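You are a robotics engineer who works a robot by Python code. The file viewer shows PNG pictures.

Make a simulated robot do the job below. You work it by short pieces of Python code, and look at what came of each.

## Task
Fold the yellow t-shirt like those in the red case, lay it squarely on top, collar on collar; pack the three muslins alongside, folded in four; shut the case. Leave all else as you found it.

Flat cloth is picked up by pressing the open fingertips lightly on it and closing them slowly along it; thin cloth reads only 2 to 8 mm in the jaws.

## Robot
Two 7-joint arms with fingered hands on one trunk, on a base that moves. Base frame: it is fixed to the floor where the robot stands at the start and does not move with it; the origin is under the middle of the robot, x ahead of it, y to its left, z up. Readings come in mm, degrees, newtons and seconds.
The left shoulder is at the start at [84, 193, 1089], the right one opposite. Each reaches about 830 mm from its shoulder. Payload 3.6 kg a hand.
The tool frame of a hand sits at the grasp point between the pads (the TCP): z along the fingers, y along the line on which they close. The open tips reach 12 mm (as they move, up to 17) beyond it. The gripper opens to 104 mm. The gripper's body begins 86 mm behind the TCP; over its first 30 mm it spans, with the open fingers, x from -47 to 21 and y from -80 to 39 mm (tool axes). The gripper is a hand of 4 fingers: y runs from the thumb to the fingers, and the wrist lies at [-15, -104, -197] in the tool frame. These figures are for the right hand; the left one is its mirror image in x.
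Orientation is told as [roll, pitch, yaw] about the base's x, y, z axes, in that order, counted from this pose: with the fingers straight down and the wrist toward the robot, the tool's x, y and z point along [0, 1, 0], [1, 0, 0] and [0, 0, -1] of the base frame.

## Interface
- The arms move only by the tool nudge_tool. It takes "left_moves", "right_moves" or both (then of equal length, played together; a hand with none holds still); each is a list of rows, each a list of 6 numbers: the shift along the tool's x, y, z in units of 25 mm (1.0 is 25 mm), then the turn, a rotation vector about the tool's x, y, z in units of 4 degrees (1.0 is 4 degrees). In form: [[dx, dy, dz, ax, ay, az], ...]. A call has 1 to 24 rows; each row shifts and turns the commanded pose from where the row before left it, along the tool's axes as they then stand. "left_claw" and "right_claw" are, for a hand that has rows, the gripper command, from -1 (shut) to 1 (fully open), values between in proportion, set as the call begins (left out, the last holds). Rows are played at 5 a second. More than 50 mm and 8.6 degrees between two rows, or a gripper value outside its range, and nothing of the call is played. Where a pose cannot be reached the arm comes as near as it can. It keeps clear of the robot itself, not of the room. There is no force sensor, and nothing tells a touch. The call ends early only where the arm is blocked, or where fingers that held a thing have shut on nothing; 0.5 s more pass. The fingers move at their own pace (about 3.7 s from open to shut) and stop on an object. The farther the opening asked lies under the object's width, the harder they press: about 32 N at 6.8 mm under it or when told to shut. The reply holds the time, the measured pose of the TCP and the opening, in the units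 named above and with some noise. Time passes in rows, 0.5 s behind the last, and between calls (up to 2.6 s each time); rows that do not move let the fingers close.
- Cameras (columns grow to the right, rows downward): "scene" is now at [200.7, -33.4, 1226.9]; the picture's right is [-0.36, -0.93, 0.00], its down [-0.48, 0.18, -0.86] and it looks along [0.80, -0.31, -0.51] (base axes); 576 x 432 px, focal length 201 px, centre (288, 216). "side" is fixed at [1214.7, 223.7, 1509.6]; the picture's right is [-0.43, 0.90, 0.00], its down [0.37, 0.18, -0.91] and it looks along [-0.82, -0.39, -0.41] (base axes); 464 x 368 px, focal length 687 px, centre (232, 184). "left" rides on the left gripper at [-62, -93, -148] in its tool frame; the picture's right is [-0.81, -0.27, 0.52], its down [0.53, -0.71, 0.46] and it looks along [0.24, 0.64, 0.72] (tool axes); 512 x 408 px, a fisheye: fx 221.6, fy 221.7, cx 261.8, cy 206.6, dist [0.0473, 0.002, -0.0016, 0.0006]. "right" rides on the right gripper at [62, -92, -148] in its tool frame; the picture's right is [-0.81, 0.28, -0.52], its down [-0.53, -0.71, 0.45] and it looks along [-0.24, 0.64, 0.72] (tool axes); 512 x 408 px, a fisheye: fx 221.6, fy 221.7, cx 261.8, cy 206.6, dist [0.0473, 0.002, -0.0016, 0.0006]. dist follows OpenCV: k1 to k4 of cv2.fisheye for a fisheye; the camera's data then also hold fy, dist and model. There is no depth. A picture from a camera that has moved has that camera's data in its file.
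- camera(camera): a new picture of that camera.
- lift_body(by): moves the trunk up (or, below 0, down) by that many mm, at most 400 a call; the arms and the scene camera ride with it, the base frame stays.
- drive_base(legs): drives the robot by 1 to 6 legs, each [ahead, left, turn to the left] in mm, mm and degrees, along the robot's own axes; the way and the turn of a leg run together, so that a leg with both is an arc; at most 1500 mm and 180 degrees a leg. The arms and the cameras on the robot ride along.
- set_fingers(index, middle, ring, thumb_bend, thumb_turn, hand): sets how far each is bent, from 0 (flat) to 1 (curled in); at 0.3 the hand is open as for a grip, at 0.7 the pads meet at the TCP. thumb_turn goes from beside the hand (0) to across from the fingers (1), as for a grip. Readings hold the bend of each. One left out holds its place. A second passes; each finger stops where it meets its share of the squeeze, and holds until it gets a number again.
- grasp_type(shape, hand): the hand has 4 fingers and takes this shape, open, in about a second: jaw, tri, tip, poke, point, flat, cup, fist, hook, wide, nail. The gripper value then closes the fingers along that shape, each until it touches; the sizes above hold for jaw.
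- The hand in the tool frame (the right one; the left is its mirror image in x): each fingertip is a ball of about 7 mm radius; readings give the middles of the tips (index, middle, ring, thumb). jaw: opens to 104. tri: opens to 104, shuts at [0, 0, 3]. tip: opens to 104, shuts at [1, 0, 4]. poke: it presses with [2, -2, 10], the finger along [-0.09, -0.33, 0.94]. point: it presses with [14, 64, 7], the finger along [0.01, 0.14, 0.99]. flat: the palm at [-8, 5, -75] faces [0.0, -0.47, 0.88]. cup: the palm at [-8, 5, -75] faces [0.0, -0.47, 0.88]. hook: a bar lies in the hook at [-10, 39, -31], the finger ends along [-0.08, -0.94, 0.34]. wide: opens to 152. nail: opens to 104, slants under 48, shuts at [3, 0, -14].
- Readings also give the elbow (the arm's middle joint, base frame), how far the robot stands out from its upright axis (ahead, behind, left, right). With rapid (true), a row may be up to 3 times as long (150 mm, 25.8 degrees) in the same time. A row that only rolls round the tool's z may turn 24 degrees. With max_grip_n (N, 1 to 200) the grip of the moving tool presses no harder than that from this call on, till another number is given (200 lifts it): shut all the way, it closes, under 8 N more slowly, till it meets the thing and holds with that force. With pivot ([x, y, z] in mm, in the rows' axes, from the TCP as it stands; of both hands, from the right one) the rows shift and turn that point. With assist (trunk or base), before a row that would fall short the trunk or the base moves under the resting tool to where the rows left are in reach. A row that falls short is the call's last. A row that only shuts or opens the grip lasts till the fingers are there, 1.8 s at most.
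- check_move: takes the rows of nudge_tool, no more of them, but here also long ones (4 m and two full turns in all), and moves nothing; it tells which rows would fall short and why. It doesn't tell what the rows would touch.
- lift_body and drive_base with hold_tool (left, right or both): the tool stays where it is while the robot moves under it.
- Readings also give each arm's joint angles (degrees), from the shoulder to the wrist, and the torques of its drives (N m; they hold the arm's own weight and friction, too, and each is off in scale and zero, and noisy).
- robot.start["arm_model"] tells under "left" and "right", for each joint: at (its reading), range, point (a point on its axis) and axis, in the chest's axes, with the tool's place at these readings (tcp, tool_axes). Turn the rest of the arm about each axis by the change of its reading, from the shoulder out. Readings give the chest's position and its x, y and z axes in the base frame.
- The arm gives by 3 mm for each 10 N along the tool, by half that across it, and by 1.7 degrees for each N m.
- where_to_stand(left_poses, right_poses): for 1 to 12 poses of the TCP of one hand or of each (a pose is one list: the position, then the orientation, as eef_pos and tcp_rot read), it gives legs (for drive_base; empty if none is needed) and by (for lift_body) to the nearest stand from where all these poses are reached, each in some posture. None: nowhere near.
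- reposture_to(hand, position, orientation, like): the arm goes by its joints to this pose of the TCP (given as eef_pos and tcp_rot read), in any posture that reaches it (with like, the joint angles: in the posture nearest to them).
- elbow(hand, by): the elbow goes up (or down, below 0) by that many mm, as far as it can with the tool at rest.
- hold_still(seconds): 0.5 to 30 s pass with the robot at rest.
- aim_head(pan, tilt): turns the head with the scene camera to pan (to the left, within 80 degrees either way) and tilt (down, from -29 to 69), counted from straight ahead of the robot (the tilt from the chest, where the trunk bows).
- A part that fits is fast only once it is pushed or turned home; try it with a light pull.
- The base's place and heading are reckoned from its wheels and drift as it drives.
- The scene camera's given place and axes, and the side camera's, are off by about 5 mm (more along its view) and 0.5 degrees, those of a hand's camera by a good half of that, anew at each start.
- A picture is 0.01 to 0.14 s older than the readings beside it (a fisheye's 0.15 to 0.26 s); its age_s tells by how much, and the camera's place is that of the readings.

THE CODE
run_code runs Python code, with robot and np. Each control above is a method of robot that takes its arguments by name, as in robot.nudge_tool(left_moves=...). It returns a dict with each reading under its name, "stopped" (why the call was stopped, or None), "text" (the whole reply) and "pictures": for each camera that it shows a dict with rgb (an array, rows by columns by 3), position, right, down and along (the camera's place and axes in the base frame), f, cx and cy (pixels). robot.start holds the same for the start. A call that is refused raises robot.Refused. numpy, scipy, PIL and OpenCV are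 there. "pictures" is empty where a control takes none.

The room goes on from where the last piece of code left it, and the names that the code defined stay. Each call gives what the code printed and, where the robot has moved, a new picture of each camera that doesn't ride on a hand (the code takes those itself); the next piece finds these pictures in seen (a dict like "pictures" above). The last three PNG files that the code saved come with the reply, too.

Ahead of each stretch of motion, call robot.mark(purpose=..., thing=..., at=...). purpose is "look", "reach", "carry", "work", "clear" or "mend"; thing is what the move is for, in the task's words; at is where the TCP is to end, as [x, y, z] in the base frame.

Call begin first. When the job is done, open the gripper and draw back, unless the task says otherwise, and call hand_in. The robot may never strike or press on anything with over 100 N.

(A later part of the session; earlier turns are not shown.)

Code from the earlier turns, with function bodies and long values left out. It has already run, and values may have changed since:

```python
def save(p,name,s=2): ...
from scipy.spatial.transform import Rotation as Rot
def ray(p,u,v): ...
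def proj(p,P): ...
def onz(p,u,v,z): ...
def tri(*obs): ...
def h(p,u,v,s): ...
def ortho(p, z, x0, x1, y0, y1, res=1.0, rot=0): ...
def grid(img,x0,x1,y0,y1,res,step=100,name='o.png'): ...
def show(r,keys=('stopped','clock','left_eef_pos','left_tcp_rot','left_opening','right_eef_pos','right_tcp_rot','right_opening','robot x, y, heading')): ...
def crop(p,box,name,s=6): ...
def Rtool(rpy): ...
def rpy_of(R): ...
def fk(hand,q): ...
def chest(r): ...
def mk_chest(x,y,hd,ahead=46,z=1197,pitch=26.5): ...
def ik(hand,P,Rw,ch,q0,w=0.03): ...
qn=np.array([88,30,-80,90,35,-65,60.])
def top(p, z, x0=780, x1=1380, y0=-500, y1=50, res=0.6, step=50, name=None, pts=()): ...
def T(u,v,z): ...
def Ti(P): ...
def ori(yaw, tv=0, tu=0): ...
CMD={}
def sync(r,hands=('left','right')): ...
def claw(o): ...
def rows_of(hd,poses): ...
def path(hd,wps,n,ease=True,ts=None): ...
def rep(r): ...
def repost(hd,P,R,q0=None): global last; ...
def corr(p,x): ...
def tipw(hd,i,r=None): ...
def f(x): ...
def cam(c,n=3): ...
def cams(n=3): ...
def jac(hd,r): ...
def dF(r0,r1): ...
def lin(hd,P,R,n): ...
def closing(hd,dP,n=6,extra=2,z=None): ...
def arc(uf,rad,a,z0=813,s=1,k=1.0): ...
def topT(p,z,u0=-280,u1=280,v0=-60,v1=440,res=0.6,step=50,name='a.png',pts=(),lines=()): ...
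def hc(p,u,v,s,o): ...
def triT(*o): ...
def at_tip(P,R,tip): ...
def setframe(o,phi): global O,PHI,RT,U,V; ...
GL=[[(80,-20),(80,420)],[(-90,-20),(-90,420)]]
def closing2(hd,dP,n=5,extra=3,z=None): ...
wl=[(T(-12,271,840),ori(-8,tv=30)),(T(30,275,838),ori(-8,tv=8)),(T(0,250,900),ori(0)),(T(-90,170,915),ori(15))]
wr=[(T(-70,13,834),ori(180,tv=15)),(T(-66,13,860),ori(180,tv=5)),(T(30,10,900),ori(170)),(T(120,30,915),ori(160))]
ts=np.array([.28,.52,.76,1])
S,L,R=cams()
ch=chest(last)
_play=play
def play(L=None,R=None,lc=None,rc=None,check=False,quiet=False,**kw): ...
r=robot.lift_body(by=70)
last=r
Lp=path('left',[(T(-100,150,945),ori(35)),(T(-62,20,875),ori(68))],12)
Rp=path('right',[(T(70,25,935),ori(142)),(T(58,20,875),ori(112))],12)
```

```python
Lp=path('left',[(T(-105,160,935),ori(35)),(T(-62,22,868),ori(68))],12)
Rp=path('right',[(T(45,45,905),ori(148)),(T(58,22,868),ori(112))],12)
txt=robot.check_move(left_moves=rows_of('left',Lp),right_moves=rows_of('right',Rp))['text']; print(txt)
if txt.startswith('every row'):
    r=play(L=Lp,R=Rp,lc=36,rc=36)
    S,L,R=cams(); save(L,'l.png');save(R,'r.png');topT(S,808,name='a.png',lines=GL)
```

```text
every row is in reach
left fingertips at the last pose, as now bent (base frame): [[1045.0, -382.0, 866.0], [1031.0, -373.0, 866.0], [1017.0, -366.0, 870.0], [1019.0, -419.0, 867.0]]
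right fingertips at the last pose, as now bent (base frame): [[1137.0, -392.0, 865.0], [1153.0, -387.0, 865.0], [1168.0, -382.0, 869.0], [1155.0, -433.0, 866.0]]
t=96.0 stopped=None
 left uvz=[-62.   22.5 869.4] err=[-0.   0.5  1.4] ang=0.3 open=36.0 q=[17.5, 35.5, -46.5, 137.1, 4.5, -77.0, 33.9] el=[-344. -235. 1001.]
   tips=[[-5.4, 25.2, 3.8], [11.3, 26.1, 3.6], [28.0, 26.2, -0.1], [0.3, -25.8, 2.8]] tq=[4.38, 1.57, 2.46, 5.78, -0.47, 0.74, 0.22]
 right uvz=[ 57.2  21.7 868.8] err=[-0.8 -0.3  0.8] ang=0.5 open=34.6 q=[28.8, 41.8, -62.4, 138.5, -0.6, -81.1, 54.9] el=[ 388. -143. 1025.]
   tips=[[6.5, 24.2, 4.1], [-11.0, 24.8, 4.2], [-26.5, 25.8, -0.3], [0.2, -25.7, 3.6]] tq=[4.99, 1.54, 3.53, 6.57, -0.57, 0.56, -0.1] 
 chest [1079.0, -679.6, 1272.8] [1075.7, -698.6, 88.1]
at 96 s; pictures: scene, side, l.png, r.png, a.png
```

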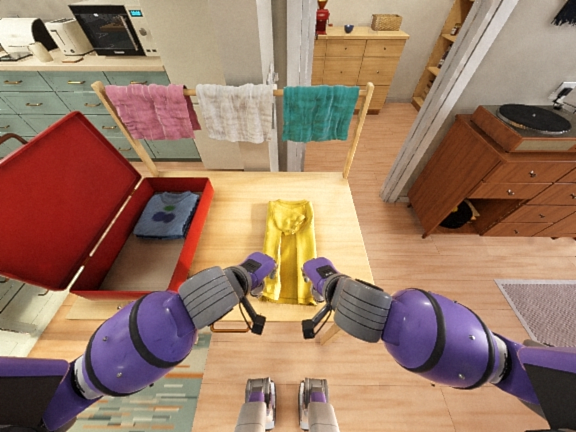

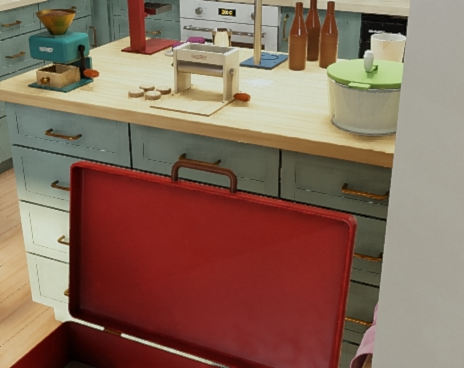

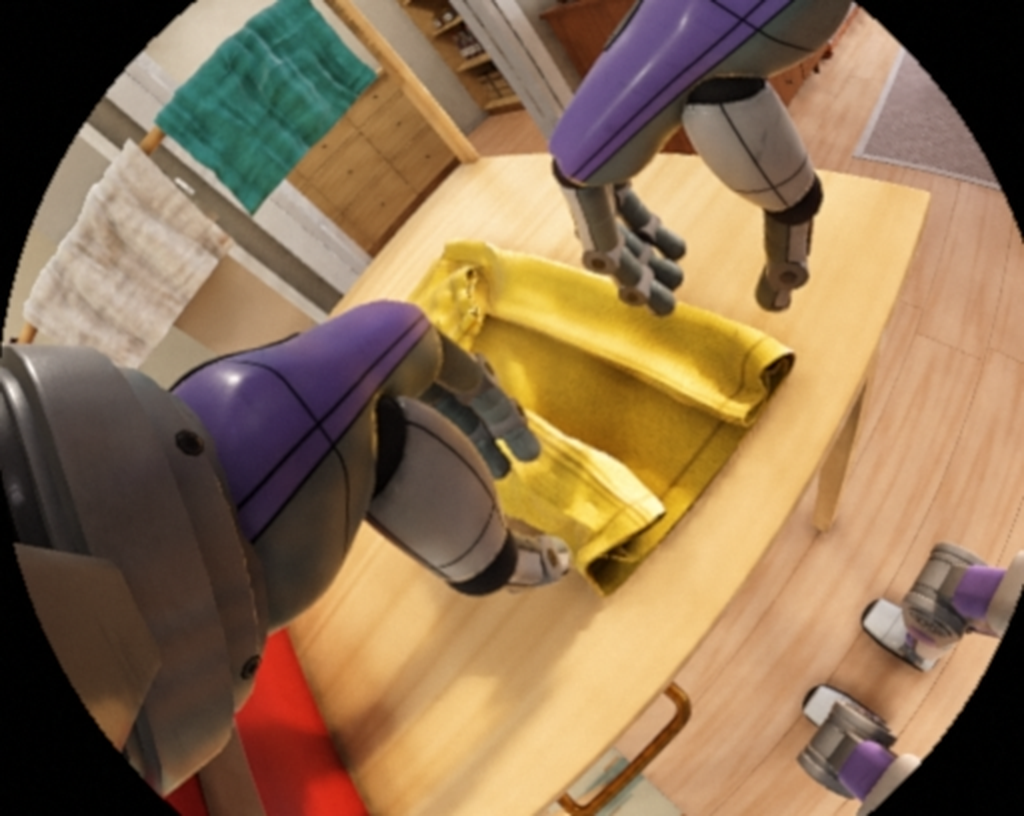

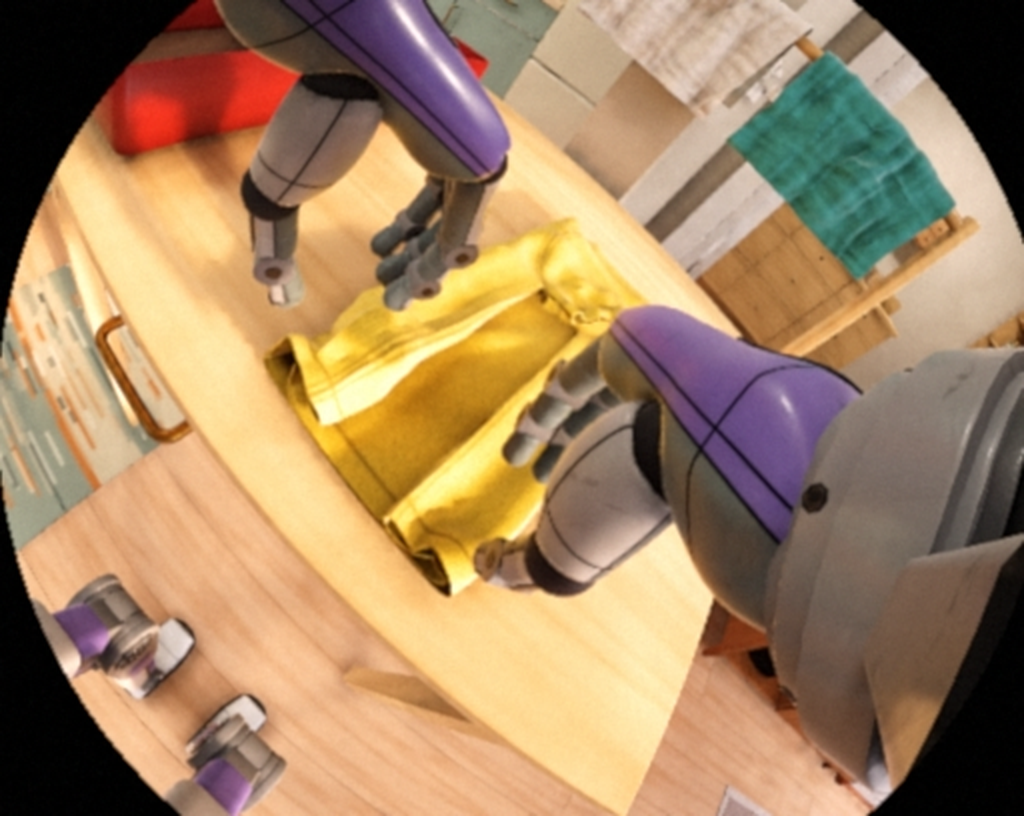

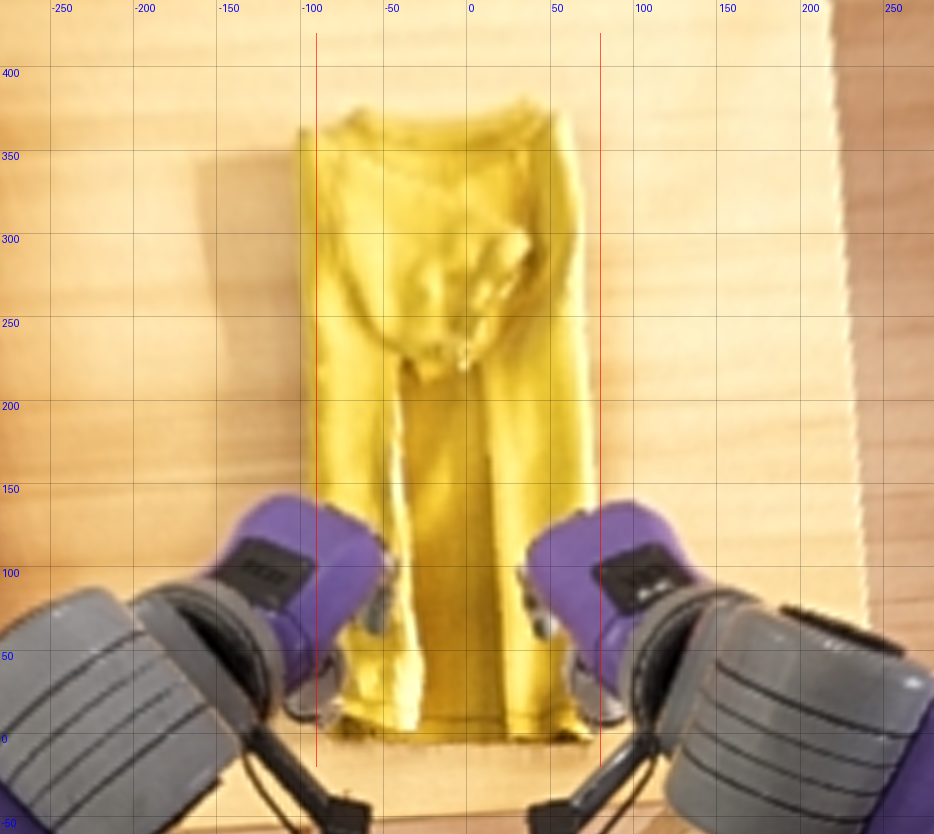

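```python
print(triT(h(L,605,597,2),h(R,265,358,2)),triT(h(L,793,357,2),h(R,449,597,2)))
def pit(R,p): return R@Rot.from_euler('x',p,degrees=True).as_matrix()
Rt=pit(ori(68),-3); print('thumb z',(Rt@np.array([0,-25.8,2.8]))[2],'finger z',(Rt@np.array([0,25.8,3.8]))[2])
RL=pit(ori(68),-2);RR=pit(ori(112),-2)
r=play(L=path('left',[(T(-56,23,813),RL)],6),R=path('right',[(T(51,23,813),RR)],6))
S,L,R=cams(); crop(L,(200,170,380,320),'l.png',5);crop(R,(170,170,350,320),'r.png',5)
```

```text
(array([-77.6,  -8.3, 815.1]), [3.3, 3.1]) (array([ 74.8,  -8.4, 811.3]), [1.1, 1.2])
thumb z -4.1464303683807575 finger z -2.444524560999429
t=97.6 stopped=None
 left uvz=[-56.3  24.  815.5] err=[-0.3  1.   2.5] ang=0.3 open=36.0 q=[13.4, 34.6, -48.1, 127.6, -1.7, -64.2, 34.8] el=[-338. -255.  997.]
   tips=[[-5.4, 25.2, 3.8], [11.3, 25.1, 3.9], [28.0, 26.2, -0.1], [0.3, -25.8, 2.8]] tq=[2.39, 2.56, 2.2, 6.04, -0.38, 0.56, 0.28]
 right uvz=[ 49.6  22.8 815.9] err=[-1.4 -0.2  2.9] ang=0.2 open=35.3 q=[24.7, 39.9, -64.5, 128.8, -8.5, -71.1, 57.0] el=[ 381. -162. 1015.]
   tips=[[6.5, 24.2, 4.1], [-11.0, 24.8, 4.2], [-26.5, 25.8, -0.3], [-1.1, -27.5, 2.8]] tq=[3.93, 0.87, 2.43, 5.53, -0.11, 0.34, -0.1] 
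 chest [1079.0, -680.2, 1272.9] [1075.7, -698.6, 88.1]
at 98 s; pictures: scene, side, l.png, r.png
```

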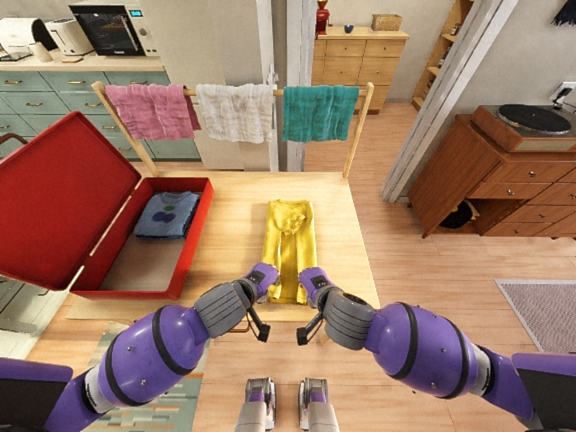

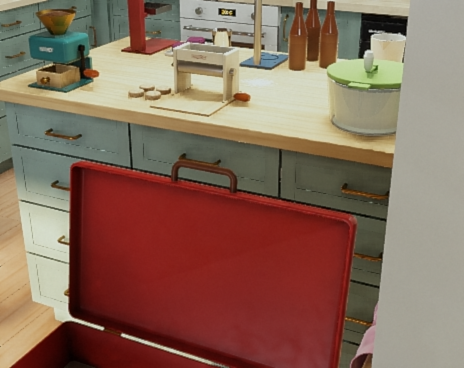

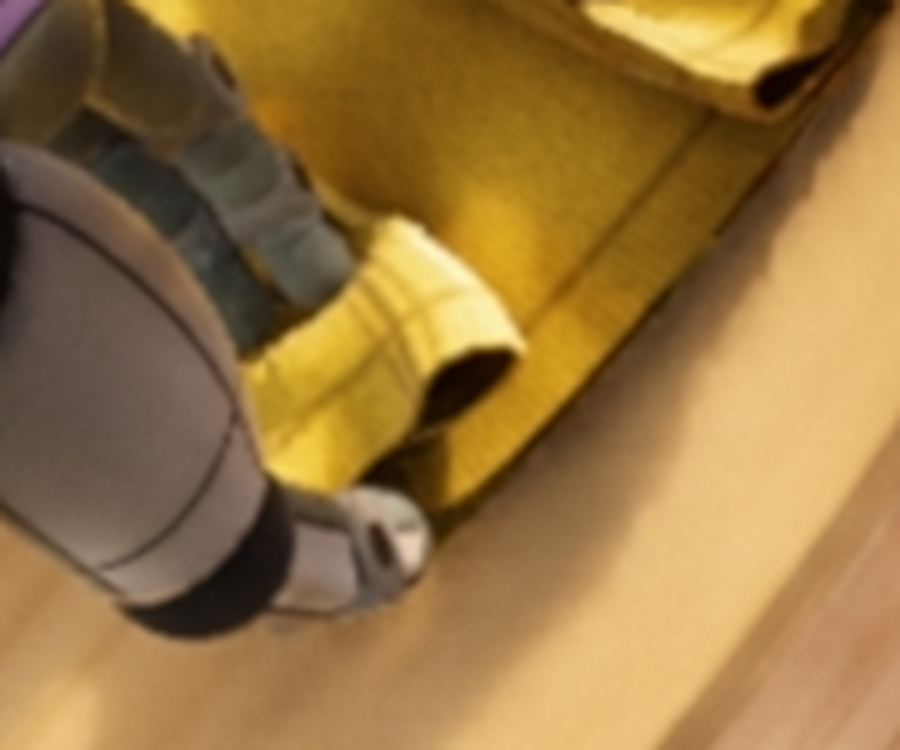

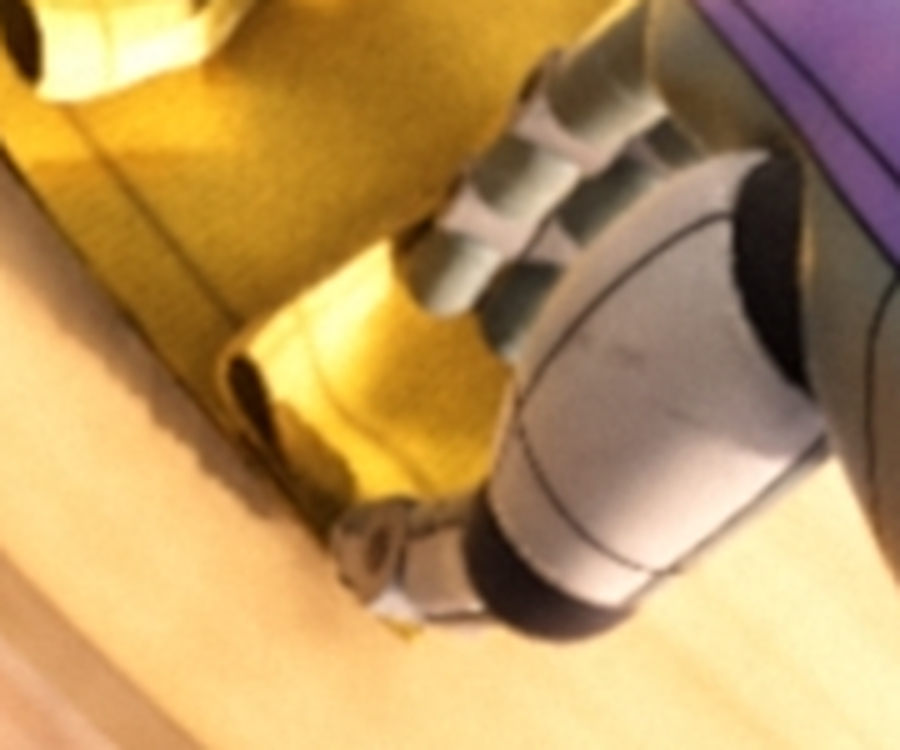

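```python
def hy(hd):
    d=CMD[hd][1][:,1].copy(); d[2]=0; return d/np.linalg.norm(d)
r=play(L=closing2('left',14*hy('left'),n=6,extra=2,z=813.5),R=closing2('right',14*hy('right'),n=6,extra=2,z=813.5),lc=0,rc=0,max_grip_n=15)
robot.mark(purpose='work',thing='yellow t-shirt, fold the hem up to the collar',at=T(45,315,845).tolist())
wl=[(T(-54,42,850),ori(68,tu=-2)),(T(-57,72,898),ori(68,tu=-7))]
wr=[(T(45,42,850),ori(112,tu=-2)),(T(44,72,898),ori(112,tu=-7))]
r=play(L=path('left',wl,6),R=path('right',wr,6))
S,L,R=cams(); save(L,'l.png');save(R,'r.png');crop(S,(220,180,360,330),'s.png',6)
```

```text
t=99.7 stopped=None
 left uvz=[-50.7  36.8 816.4] err=[0.1 0.8 2.9] ang=0.3 open=0.0 q=[15.6, 32.8, -48.2, 125.9, -0.4, -65.2, 33.8] el=[-330. -243.  993.]
   tips=[[-6.5, 4.9, 5.4], [10.7, 4.8, 5.0], [27.5, 0.1, -0.2], [-0.4, -9.5, 5.2]] tq=[3.16, 2.09, 2.15, 5.3, -0.45, 0.42, 0.24]
 right uvz=[ 44.2  35.7 816.9] err=[-1.5 -0.3  3.4] ang=0.5 open=0.0 q=[26.2, 38.6, -63.8, 127.3, -7.0, -70.8, 56.1] el=[ 375. -154. 1012.]
   tips=[[5.0, 4.2, 3.9], [-11.8, 4.8, 4.2], [-27.7, 0.0, 0.8], [0.1, -13.4, 3.8]] tq=[3.28, 1.56, 2.52, 5.18, -0.29, 0.15, -0.1] 
 chest [1078.9, -680.2, 1272.8] [1075.7, -698.6, 88.1]
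t=101.4 stopped=None
 left uvz=[-57.4  73.3 900. ] err=[-0.4  1.3  2. ] ang=0.3 open=0.0 q=[32.0, 29.1, -42.7, 130.2, 21.2, -89.1, 30.5] el=[-320. -162. 1000.]
   tips=[[-2.3, 5.6, 4.5], [10.9, 5.2, 4.1], [28.1, -1.6, -0.1], [2.5, -8.8, 4.4]] tq=[7.33, 0.46, 3.62, 5.29, -0.43, 0.51, 0.24]
 right uvz=[ 43.7  71.7 899.2] err=[-0.3 -0.3  1.2] ang=0.1 open=0.0 q=[40.3, 35.7, -55.2, 132.3, 19.8, -88.6, 49.6] el=[ 360.  -89. 1028.]
   tips=[[1.2, 4.0, 3.9], [-12.0, 5.3, 3.6], [-27.7, 0.0, 0.8], [-1.6, -13.3, 3.8]] tq=[7.16, 0.24, 4.56, 5.91, -0.6, 0.51, -0.05] 
 chest [1078.9, -679.6, 1272.6] [1075.7, -698.6, 88.1]
at 102 s; pictures: scene, side, l.png, r.png, s.png
```

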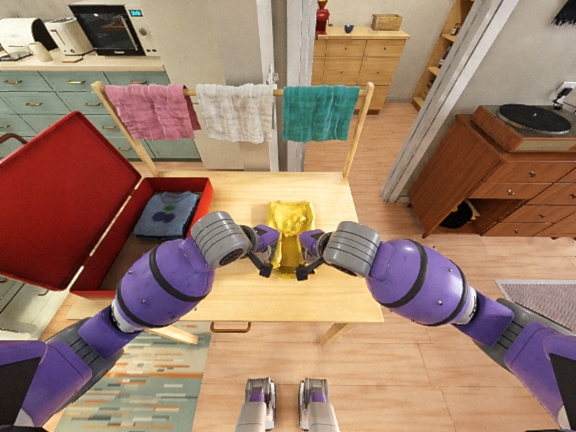

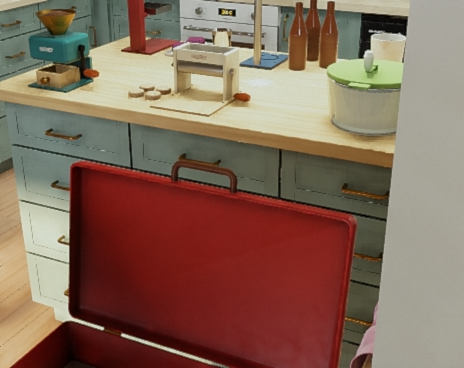

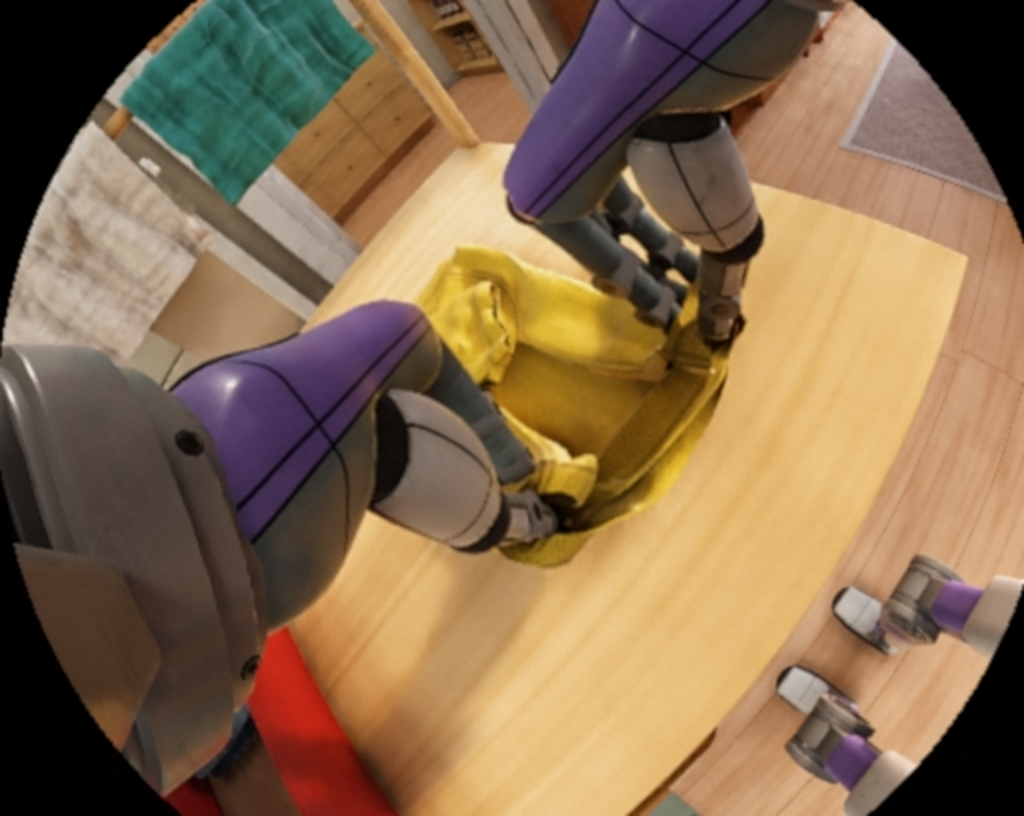

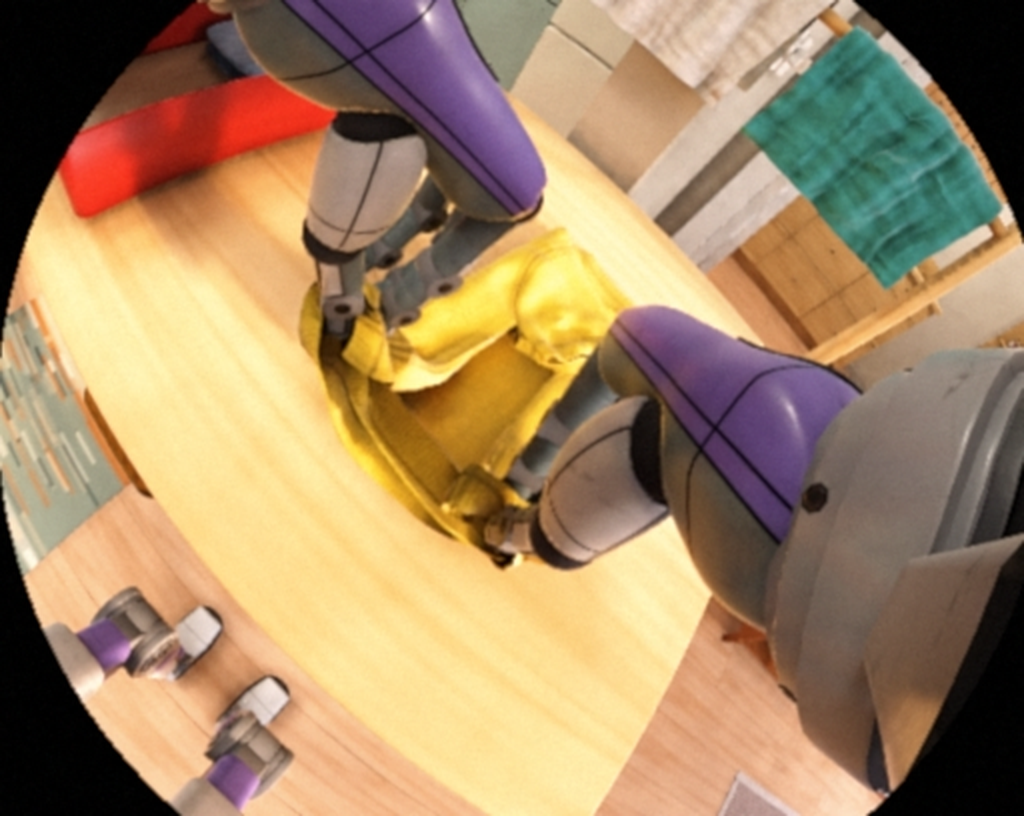

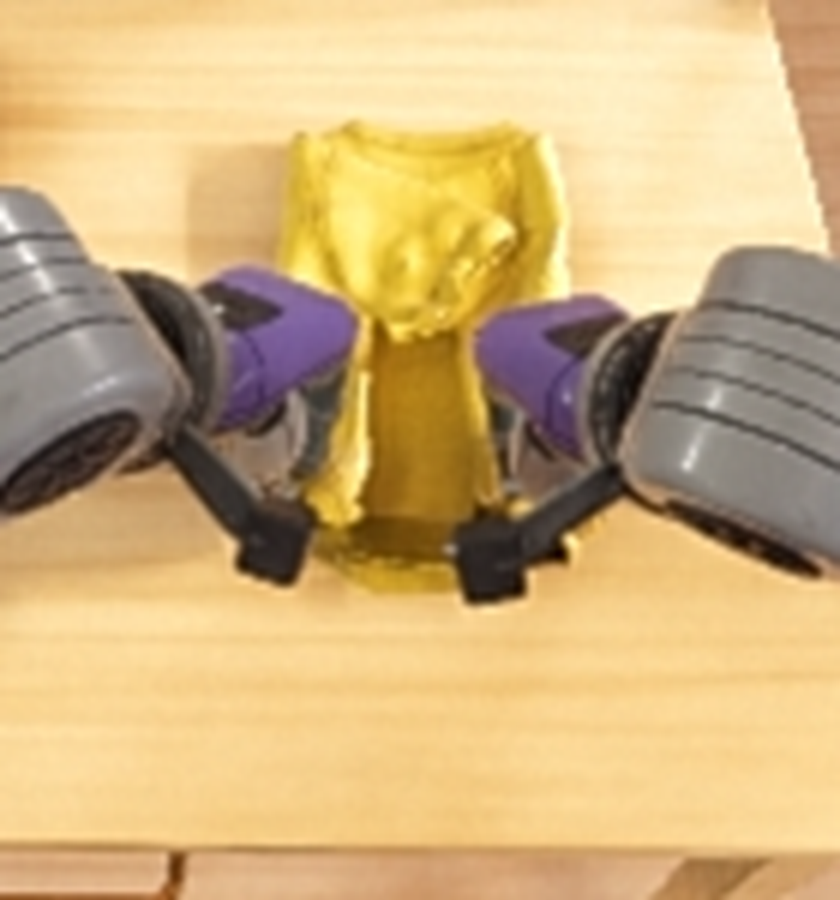

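```python
way=[(115,932,-11),(175,946,-15),(235,932,-19),(280,900,-23),(308,858,-26)]
wl=[(T(-59-9*(i+1)/5,v,z),ori(68,tu=t)) for i,(v,z,t) in enumerate(way)]
wr=[(T(46-6*(i+1)/5,v,z),ori(112,tu=t)) for i,(v,z,t) in enumerate(way)]
Lp=path('left',wl,14);Rp=path('right',wr,14)
txt=robot.check_move(left_moves=rows_of('left',Lp),right_moves=rows_of('right',Rp))['text']; print(txt[:300])
if txt.startswith('every row'):
    r=play(L=Lp,R=Rp)
    S,L,R=cams(); save(L,'l.png');save(R,'r.png');topT(S,812,name='a.png',lines=GL)
```

```text
every row is in reach
left fingertips at the last pose, as now bent (base frame): [[1057.0, -112.0, 854.0], [1044.0, -106.0, 853.0], [1027.0, -102.0, 856.0], [1046.0, -121.0, 860.0]]
right fingertips at the last pose, as now bent (base frame): [[1156.0, -124.0, 854.0], [1169.0, -120.0, 852.0], [1186
t=104.8 stopped=None
 left uvz=[-67.8 309.5 861.3] err=[0.2 1.5 3.3] ang=0.5 open=0.0 q=[75.7, 0.1, -37.3, 32.2, 42.3, -73.4, -6.1] el=[-181.   33. 1125.]
   tips=[[-2.3, 5.6, 4.5], [10.9, 5.2, 4.1], [28.1, -1.6, -0.1], [2.5, -8.8, 4.4]] tq=[16.58, -1.04, 2.01, 5.41, -0.1, 0.32, 0.26]
 right uvz=[ 39.5 307.9 859.7] err=[-0.5 -0.1  1.7] ang=0.3 open=0.0 q=[72.5, 8.6, -46.9, 45.7, 49.0, -74.0, 8.3] el=[ 213.   50. 1108.]
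   tips=[[1.2, 4.0, 3.9], [-12.4, 3.4, 4.3], [-27.0, -0.3, 0.7], [-1.3, -12.8, 4.2]] tq=[16.23, -0.86, 3.63, 5.79, 0.12, 0.43, -0.06] 
 chest [1078.8, -679.8, 1273.2] [1075.7, -698.6, 88.1]
at 105 s; pictures: scene, side, l.png, r.png, a.png
```

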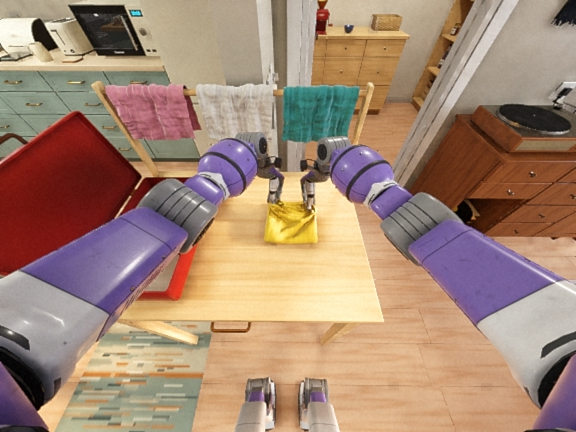

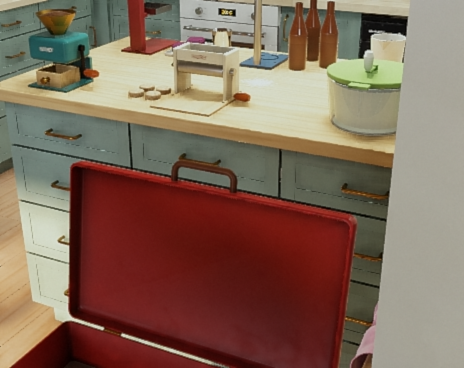

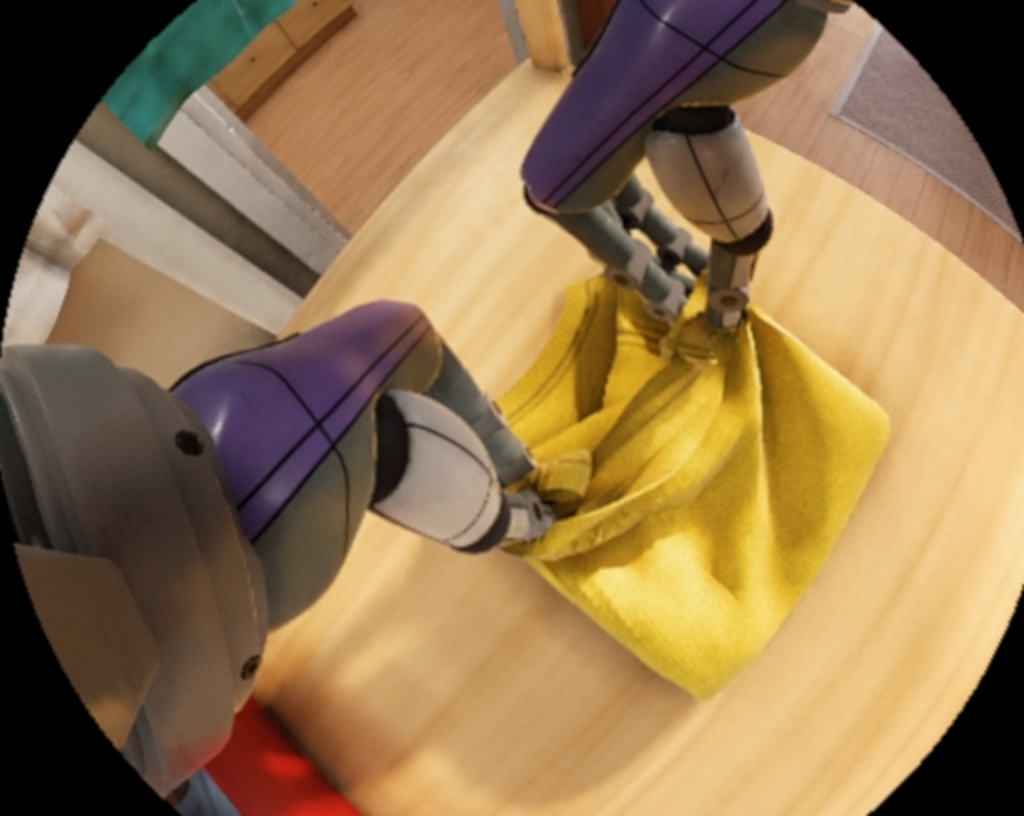

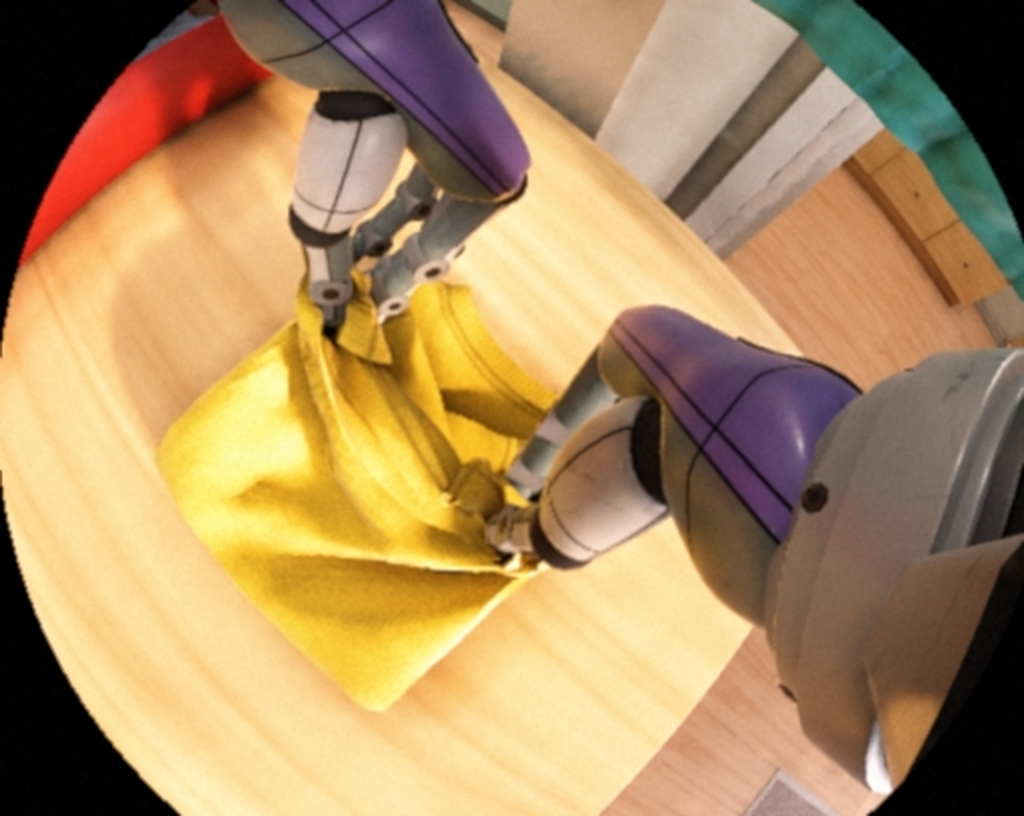

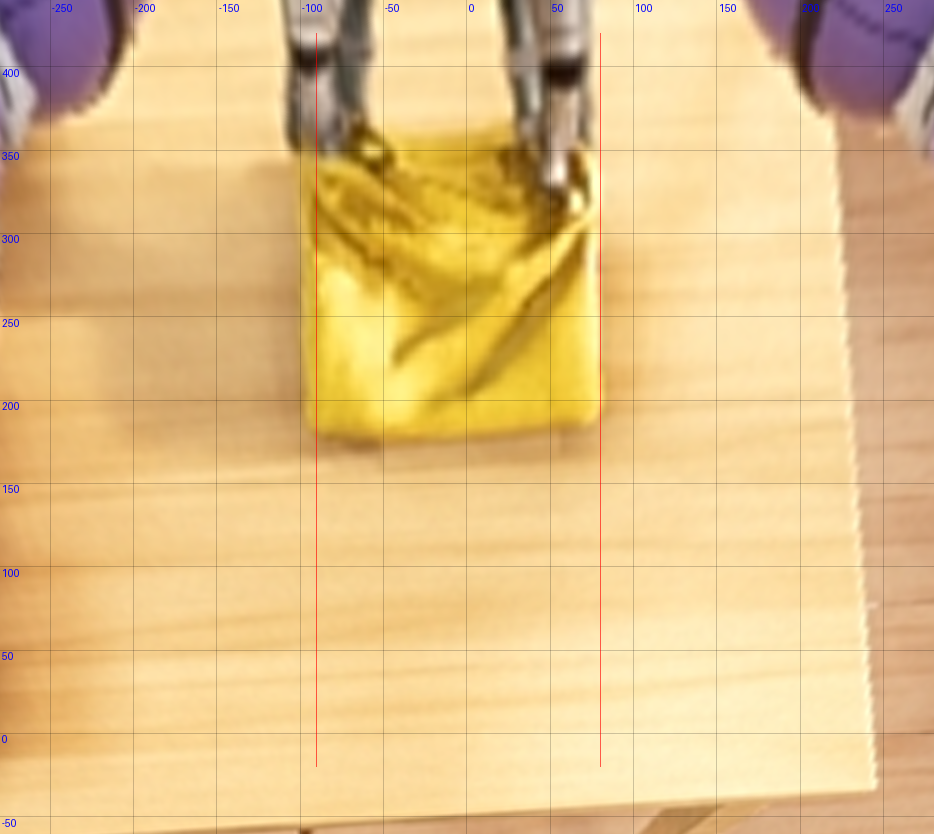

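```python
r=play(L=path('left',[(T(-80,311,842),ori(72,tu=-28))],5),R=path('right',[(T(50,309,842),ori(108,tu=-28))],5))
S,L,R=cams(); save(L,'l.png');save(R,'r.png');topT(S,815,-150,150,120,420,0.33,name='a.png',lines=GL)
```

```text
t=106.2 stopped=None
 left uvz=[-80.1 311.1 845.4] err=[-0.1  0.1  3.4] ang=0.3 open=0.0 q=[81.5, -4.5, -36.3, 14.7, 41.4, -67.7, -9.0] el=[-157.   46. 1154.]
   tips=[[-2.3, 5.6, 4.5], [10.9, 5.2, 4.1], [28.1, -1.6, -0.1], [2.5, -8.8, 4.4]] tq=[17.32, -0.23, 0.61, 4.96, -0.29, 0.13, 0.15]
 right uvz=[ 49.5 309.  843.4] err=[-0.5  0.   1.4] ang=0.6 open=0.0 q=[73.5, 7.0, -47.0, 39.7, 48.1, -72.8, 9.0] el=[ 203.   52. 1110.]
   tips=[[1.2, 4.0, 3.9], [-12.4, 3.4, 4.3], [-27.0, -0.3, 0.7], [-1.3, -12.8, 4.2]] tq=[16.45, -1.04, 3.41, 4.93, -0.18, 0.27, -0.2] 
 chest [1079.1, -679.4, 1272.3] [1075.7, -698.6, 88.1]
at 106 s; pictures: scene, side, l.png, r.png, a.png
```

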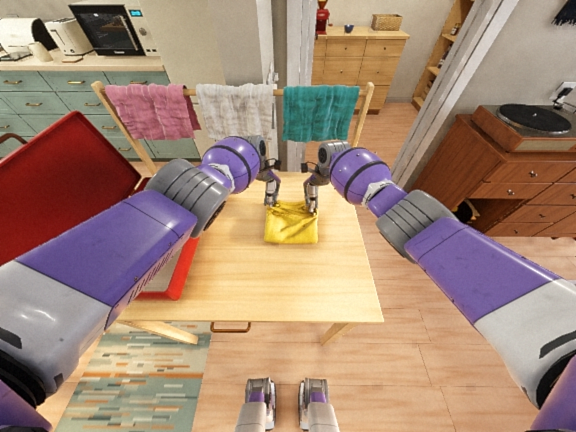

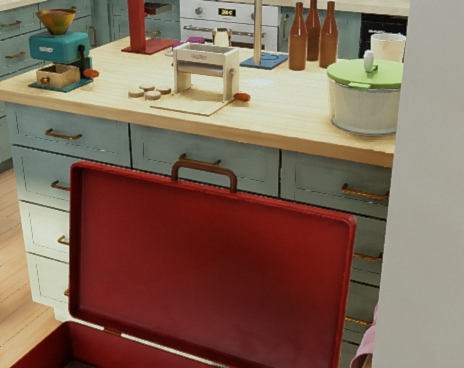

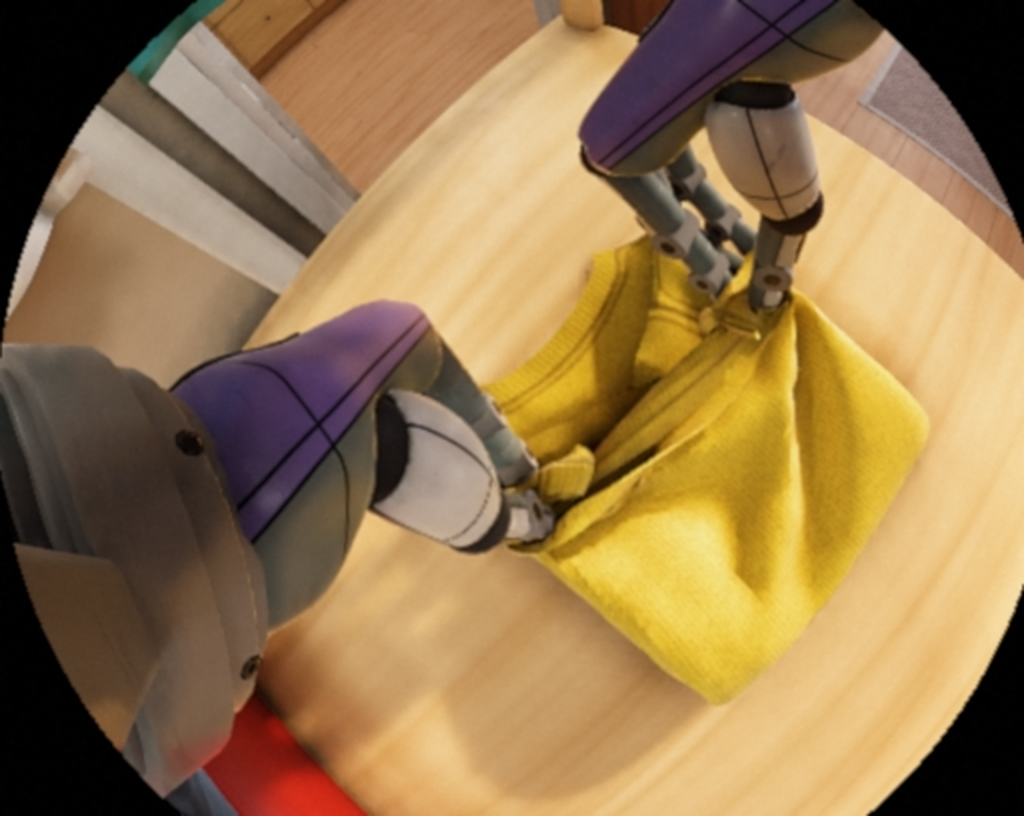

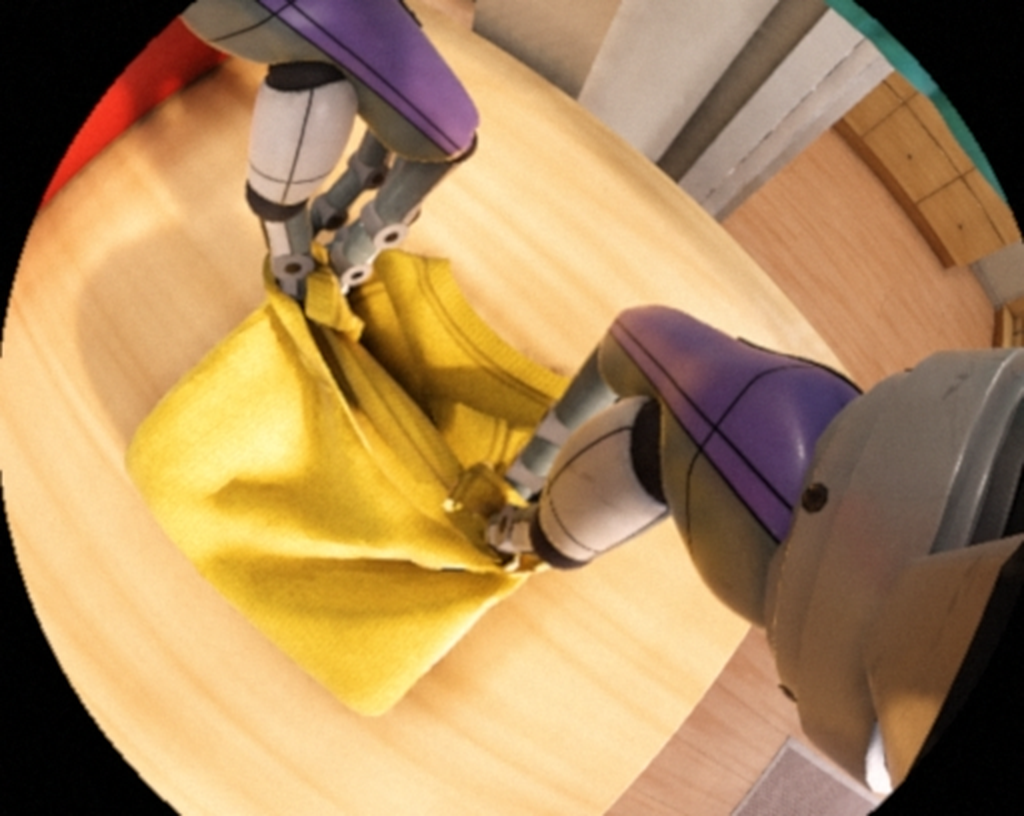

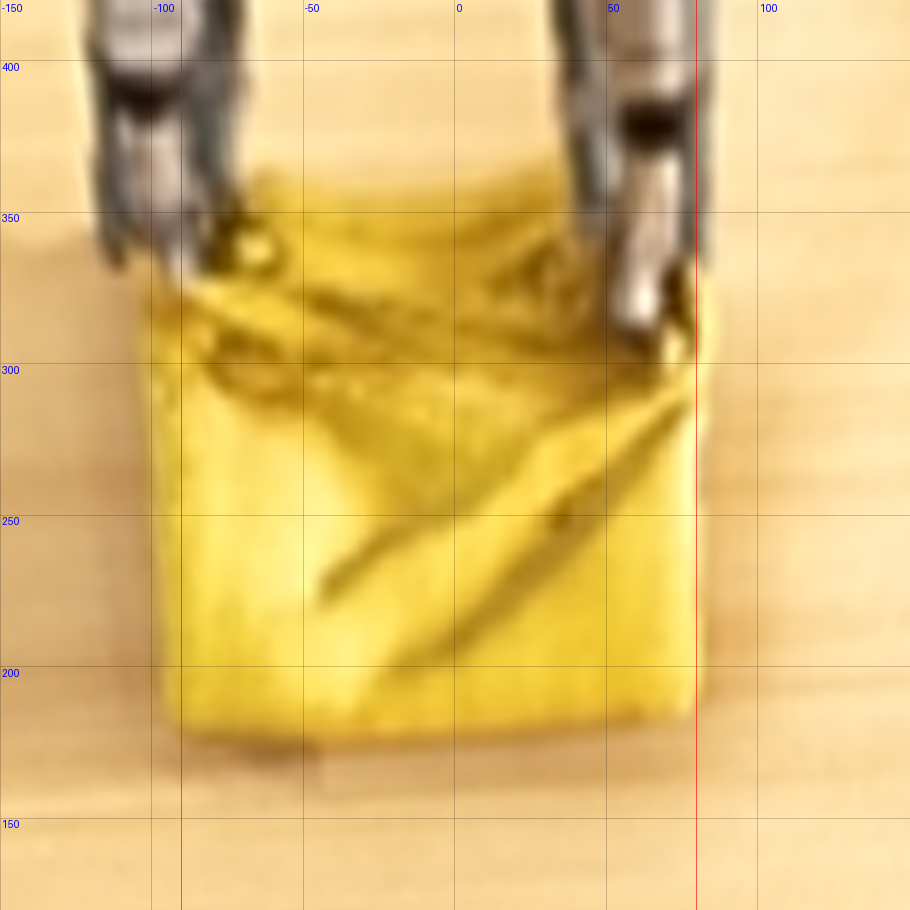

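```python
robot.mark(purpose='clear',thing='yellow t-shirt',at=T(90,300,915).tolist())
wl=[(T(-80,314,846),ori(72,tu=-18)),(T(-74,368,842),ori(74,tu=-2)),(T(-110,340,900),ori(60)),(T(-150,290,925),ori(45))]
wr=[(T(50,312,846),ori(108,tu=-18)),(T(44,368,842),ori(106,tu=-2)),(T(70,340,900),ori(120)),(T(100,290,925),ori(135))]
ts=np.array([.28,.58,.8,1])
Lp=path('left',wl,17,ts=ts,ease=False);Rp=path('right',wr,17,ts=ts,ease=False)
txt=robot.check_move(left_moves=rows_of('left',Lp),right_moves=rows_of('right',Rp))['text']; print(txt[:300])
if txt.startswith('every row'):
    r=play(L=Lp,R=Rp,lc=30,rc=30)
    S,L,R=cams(); save(L,'l.png');save(R,'r.png');topT(S,815,-150,150,120,420,0.33,name='a.png',lines=GL)
```

```text
every row is in reach
left fingertips at the last pose, as now bent (base frame): [[975.0, -122.0, 923.0], [965.0, -112.0, 924.0], [950.0, -102.0, 928.0], [960.0, -127.0, 923.0]]
right fingertips at the last pose, as now bent (base frame): [[1213.0, -147.0, 922.0], [1224.0, -138.0, 922.0], [1238.0, 
t=110.1 stopped=None
 left uvz=[-150.3  290.4  928.2] err=[-0.3  0.4  3.2] ang=0.4 open=30.0 q=[60.1, 28.0, -35.7, 80.3, 58.4, -69.4, -23.4] el=[-325.  -45. 1076.]
   tips=[[-6.4, 21.9, 4.3], [11.0, 22.3, 3.9], [27.0, 23.0, 0.2], [-1.0, -23.0, 3.5]] tq=[14.62, 1.41, 4.98, 4.42, 0.16, 0.56, 0.23]
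 right uvz=[100.5 289.1 925.7] err=[ 0.5 -0.9  0.7] ang=0.2 open=29.0 q=[62.2, 35.4, -47.8, 88.9, 57.1, -62.5, -4.8] el=[ 355.   -7. 1093.]
   tips=[[6.2, 22.3, 3.0], [-11.1, 21.8, 4.8], [-27.4, 21.9, 0.6], [-0.3, -23.7, 3.5]] tq=[14.14, 0.81, 6.98, 4.71, 0.33, 0.64, -0.11] 
 chest [1079.0, -679.9, 1272.9] [1075.7, -698.6, 88.1]
at 110 s; pictures: scene, side, l.png, r.png, a.png
```

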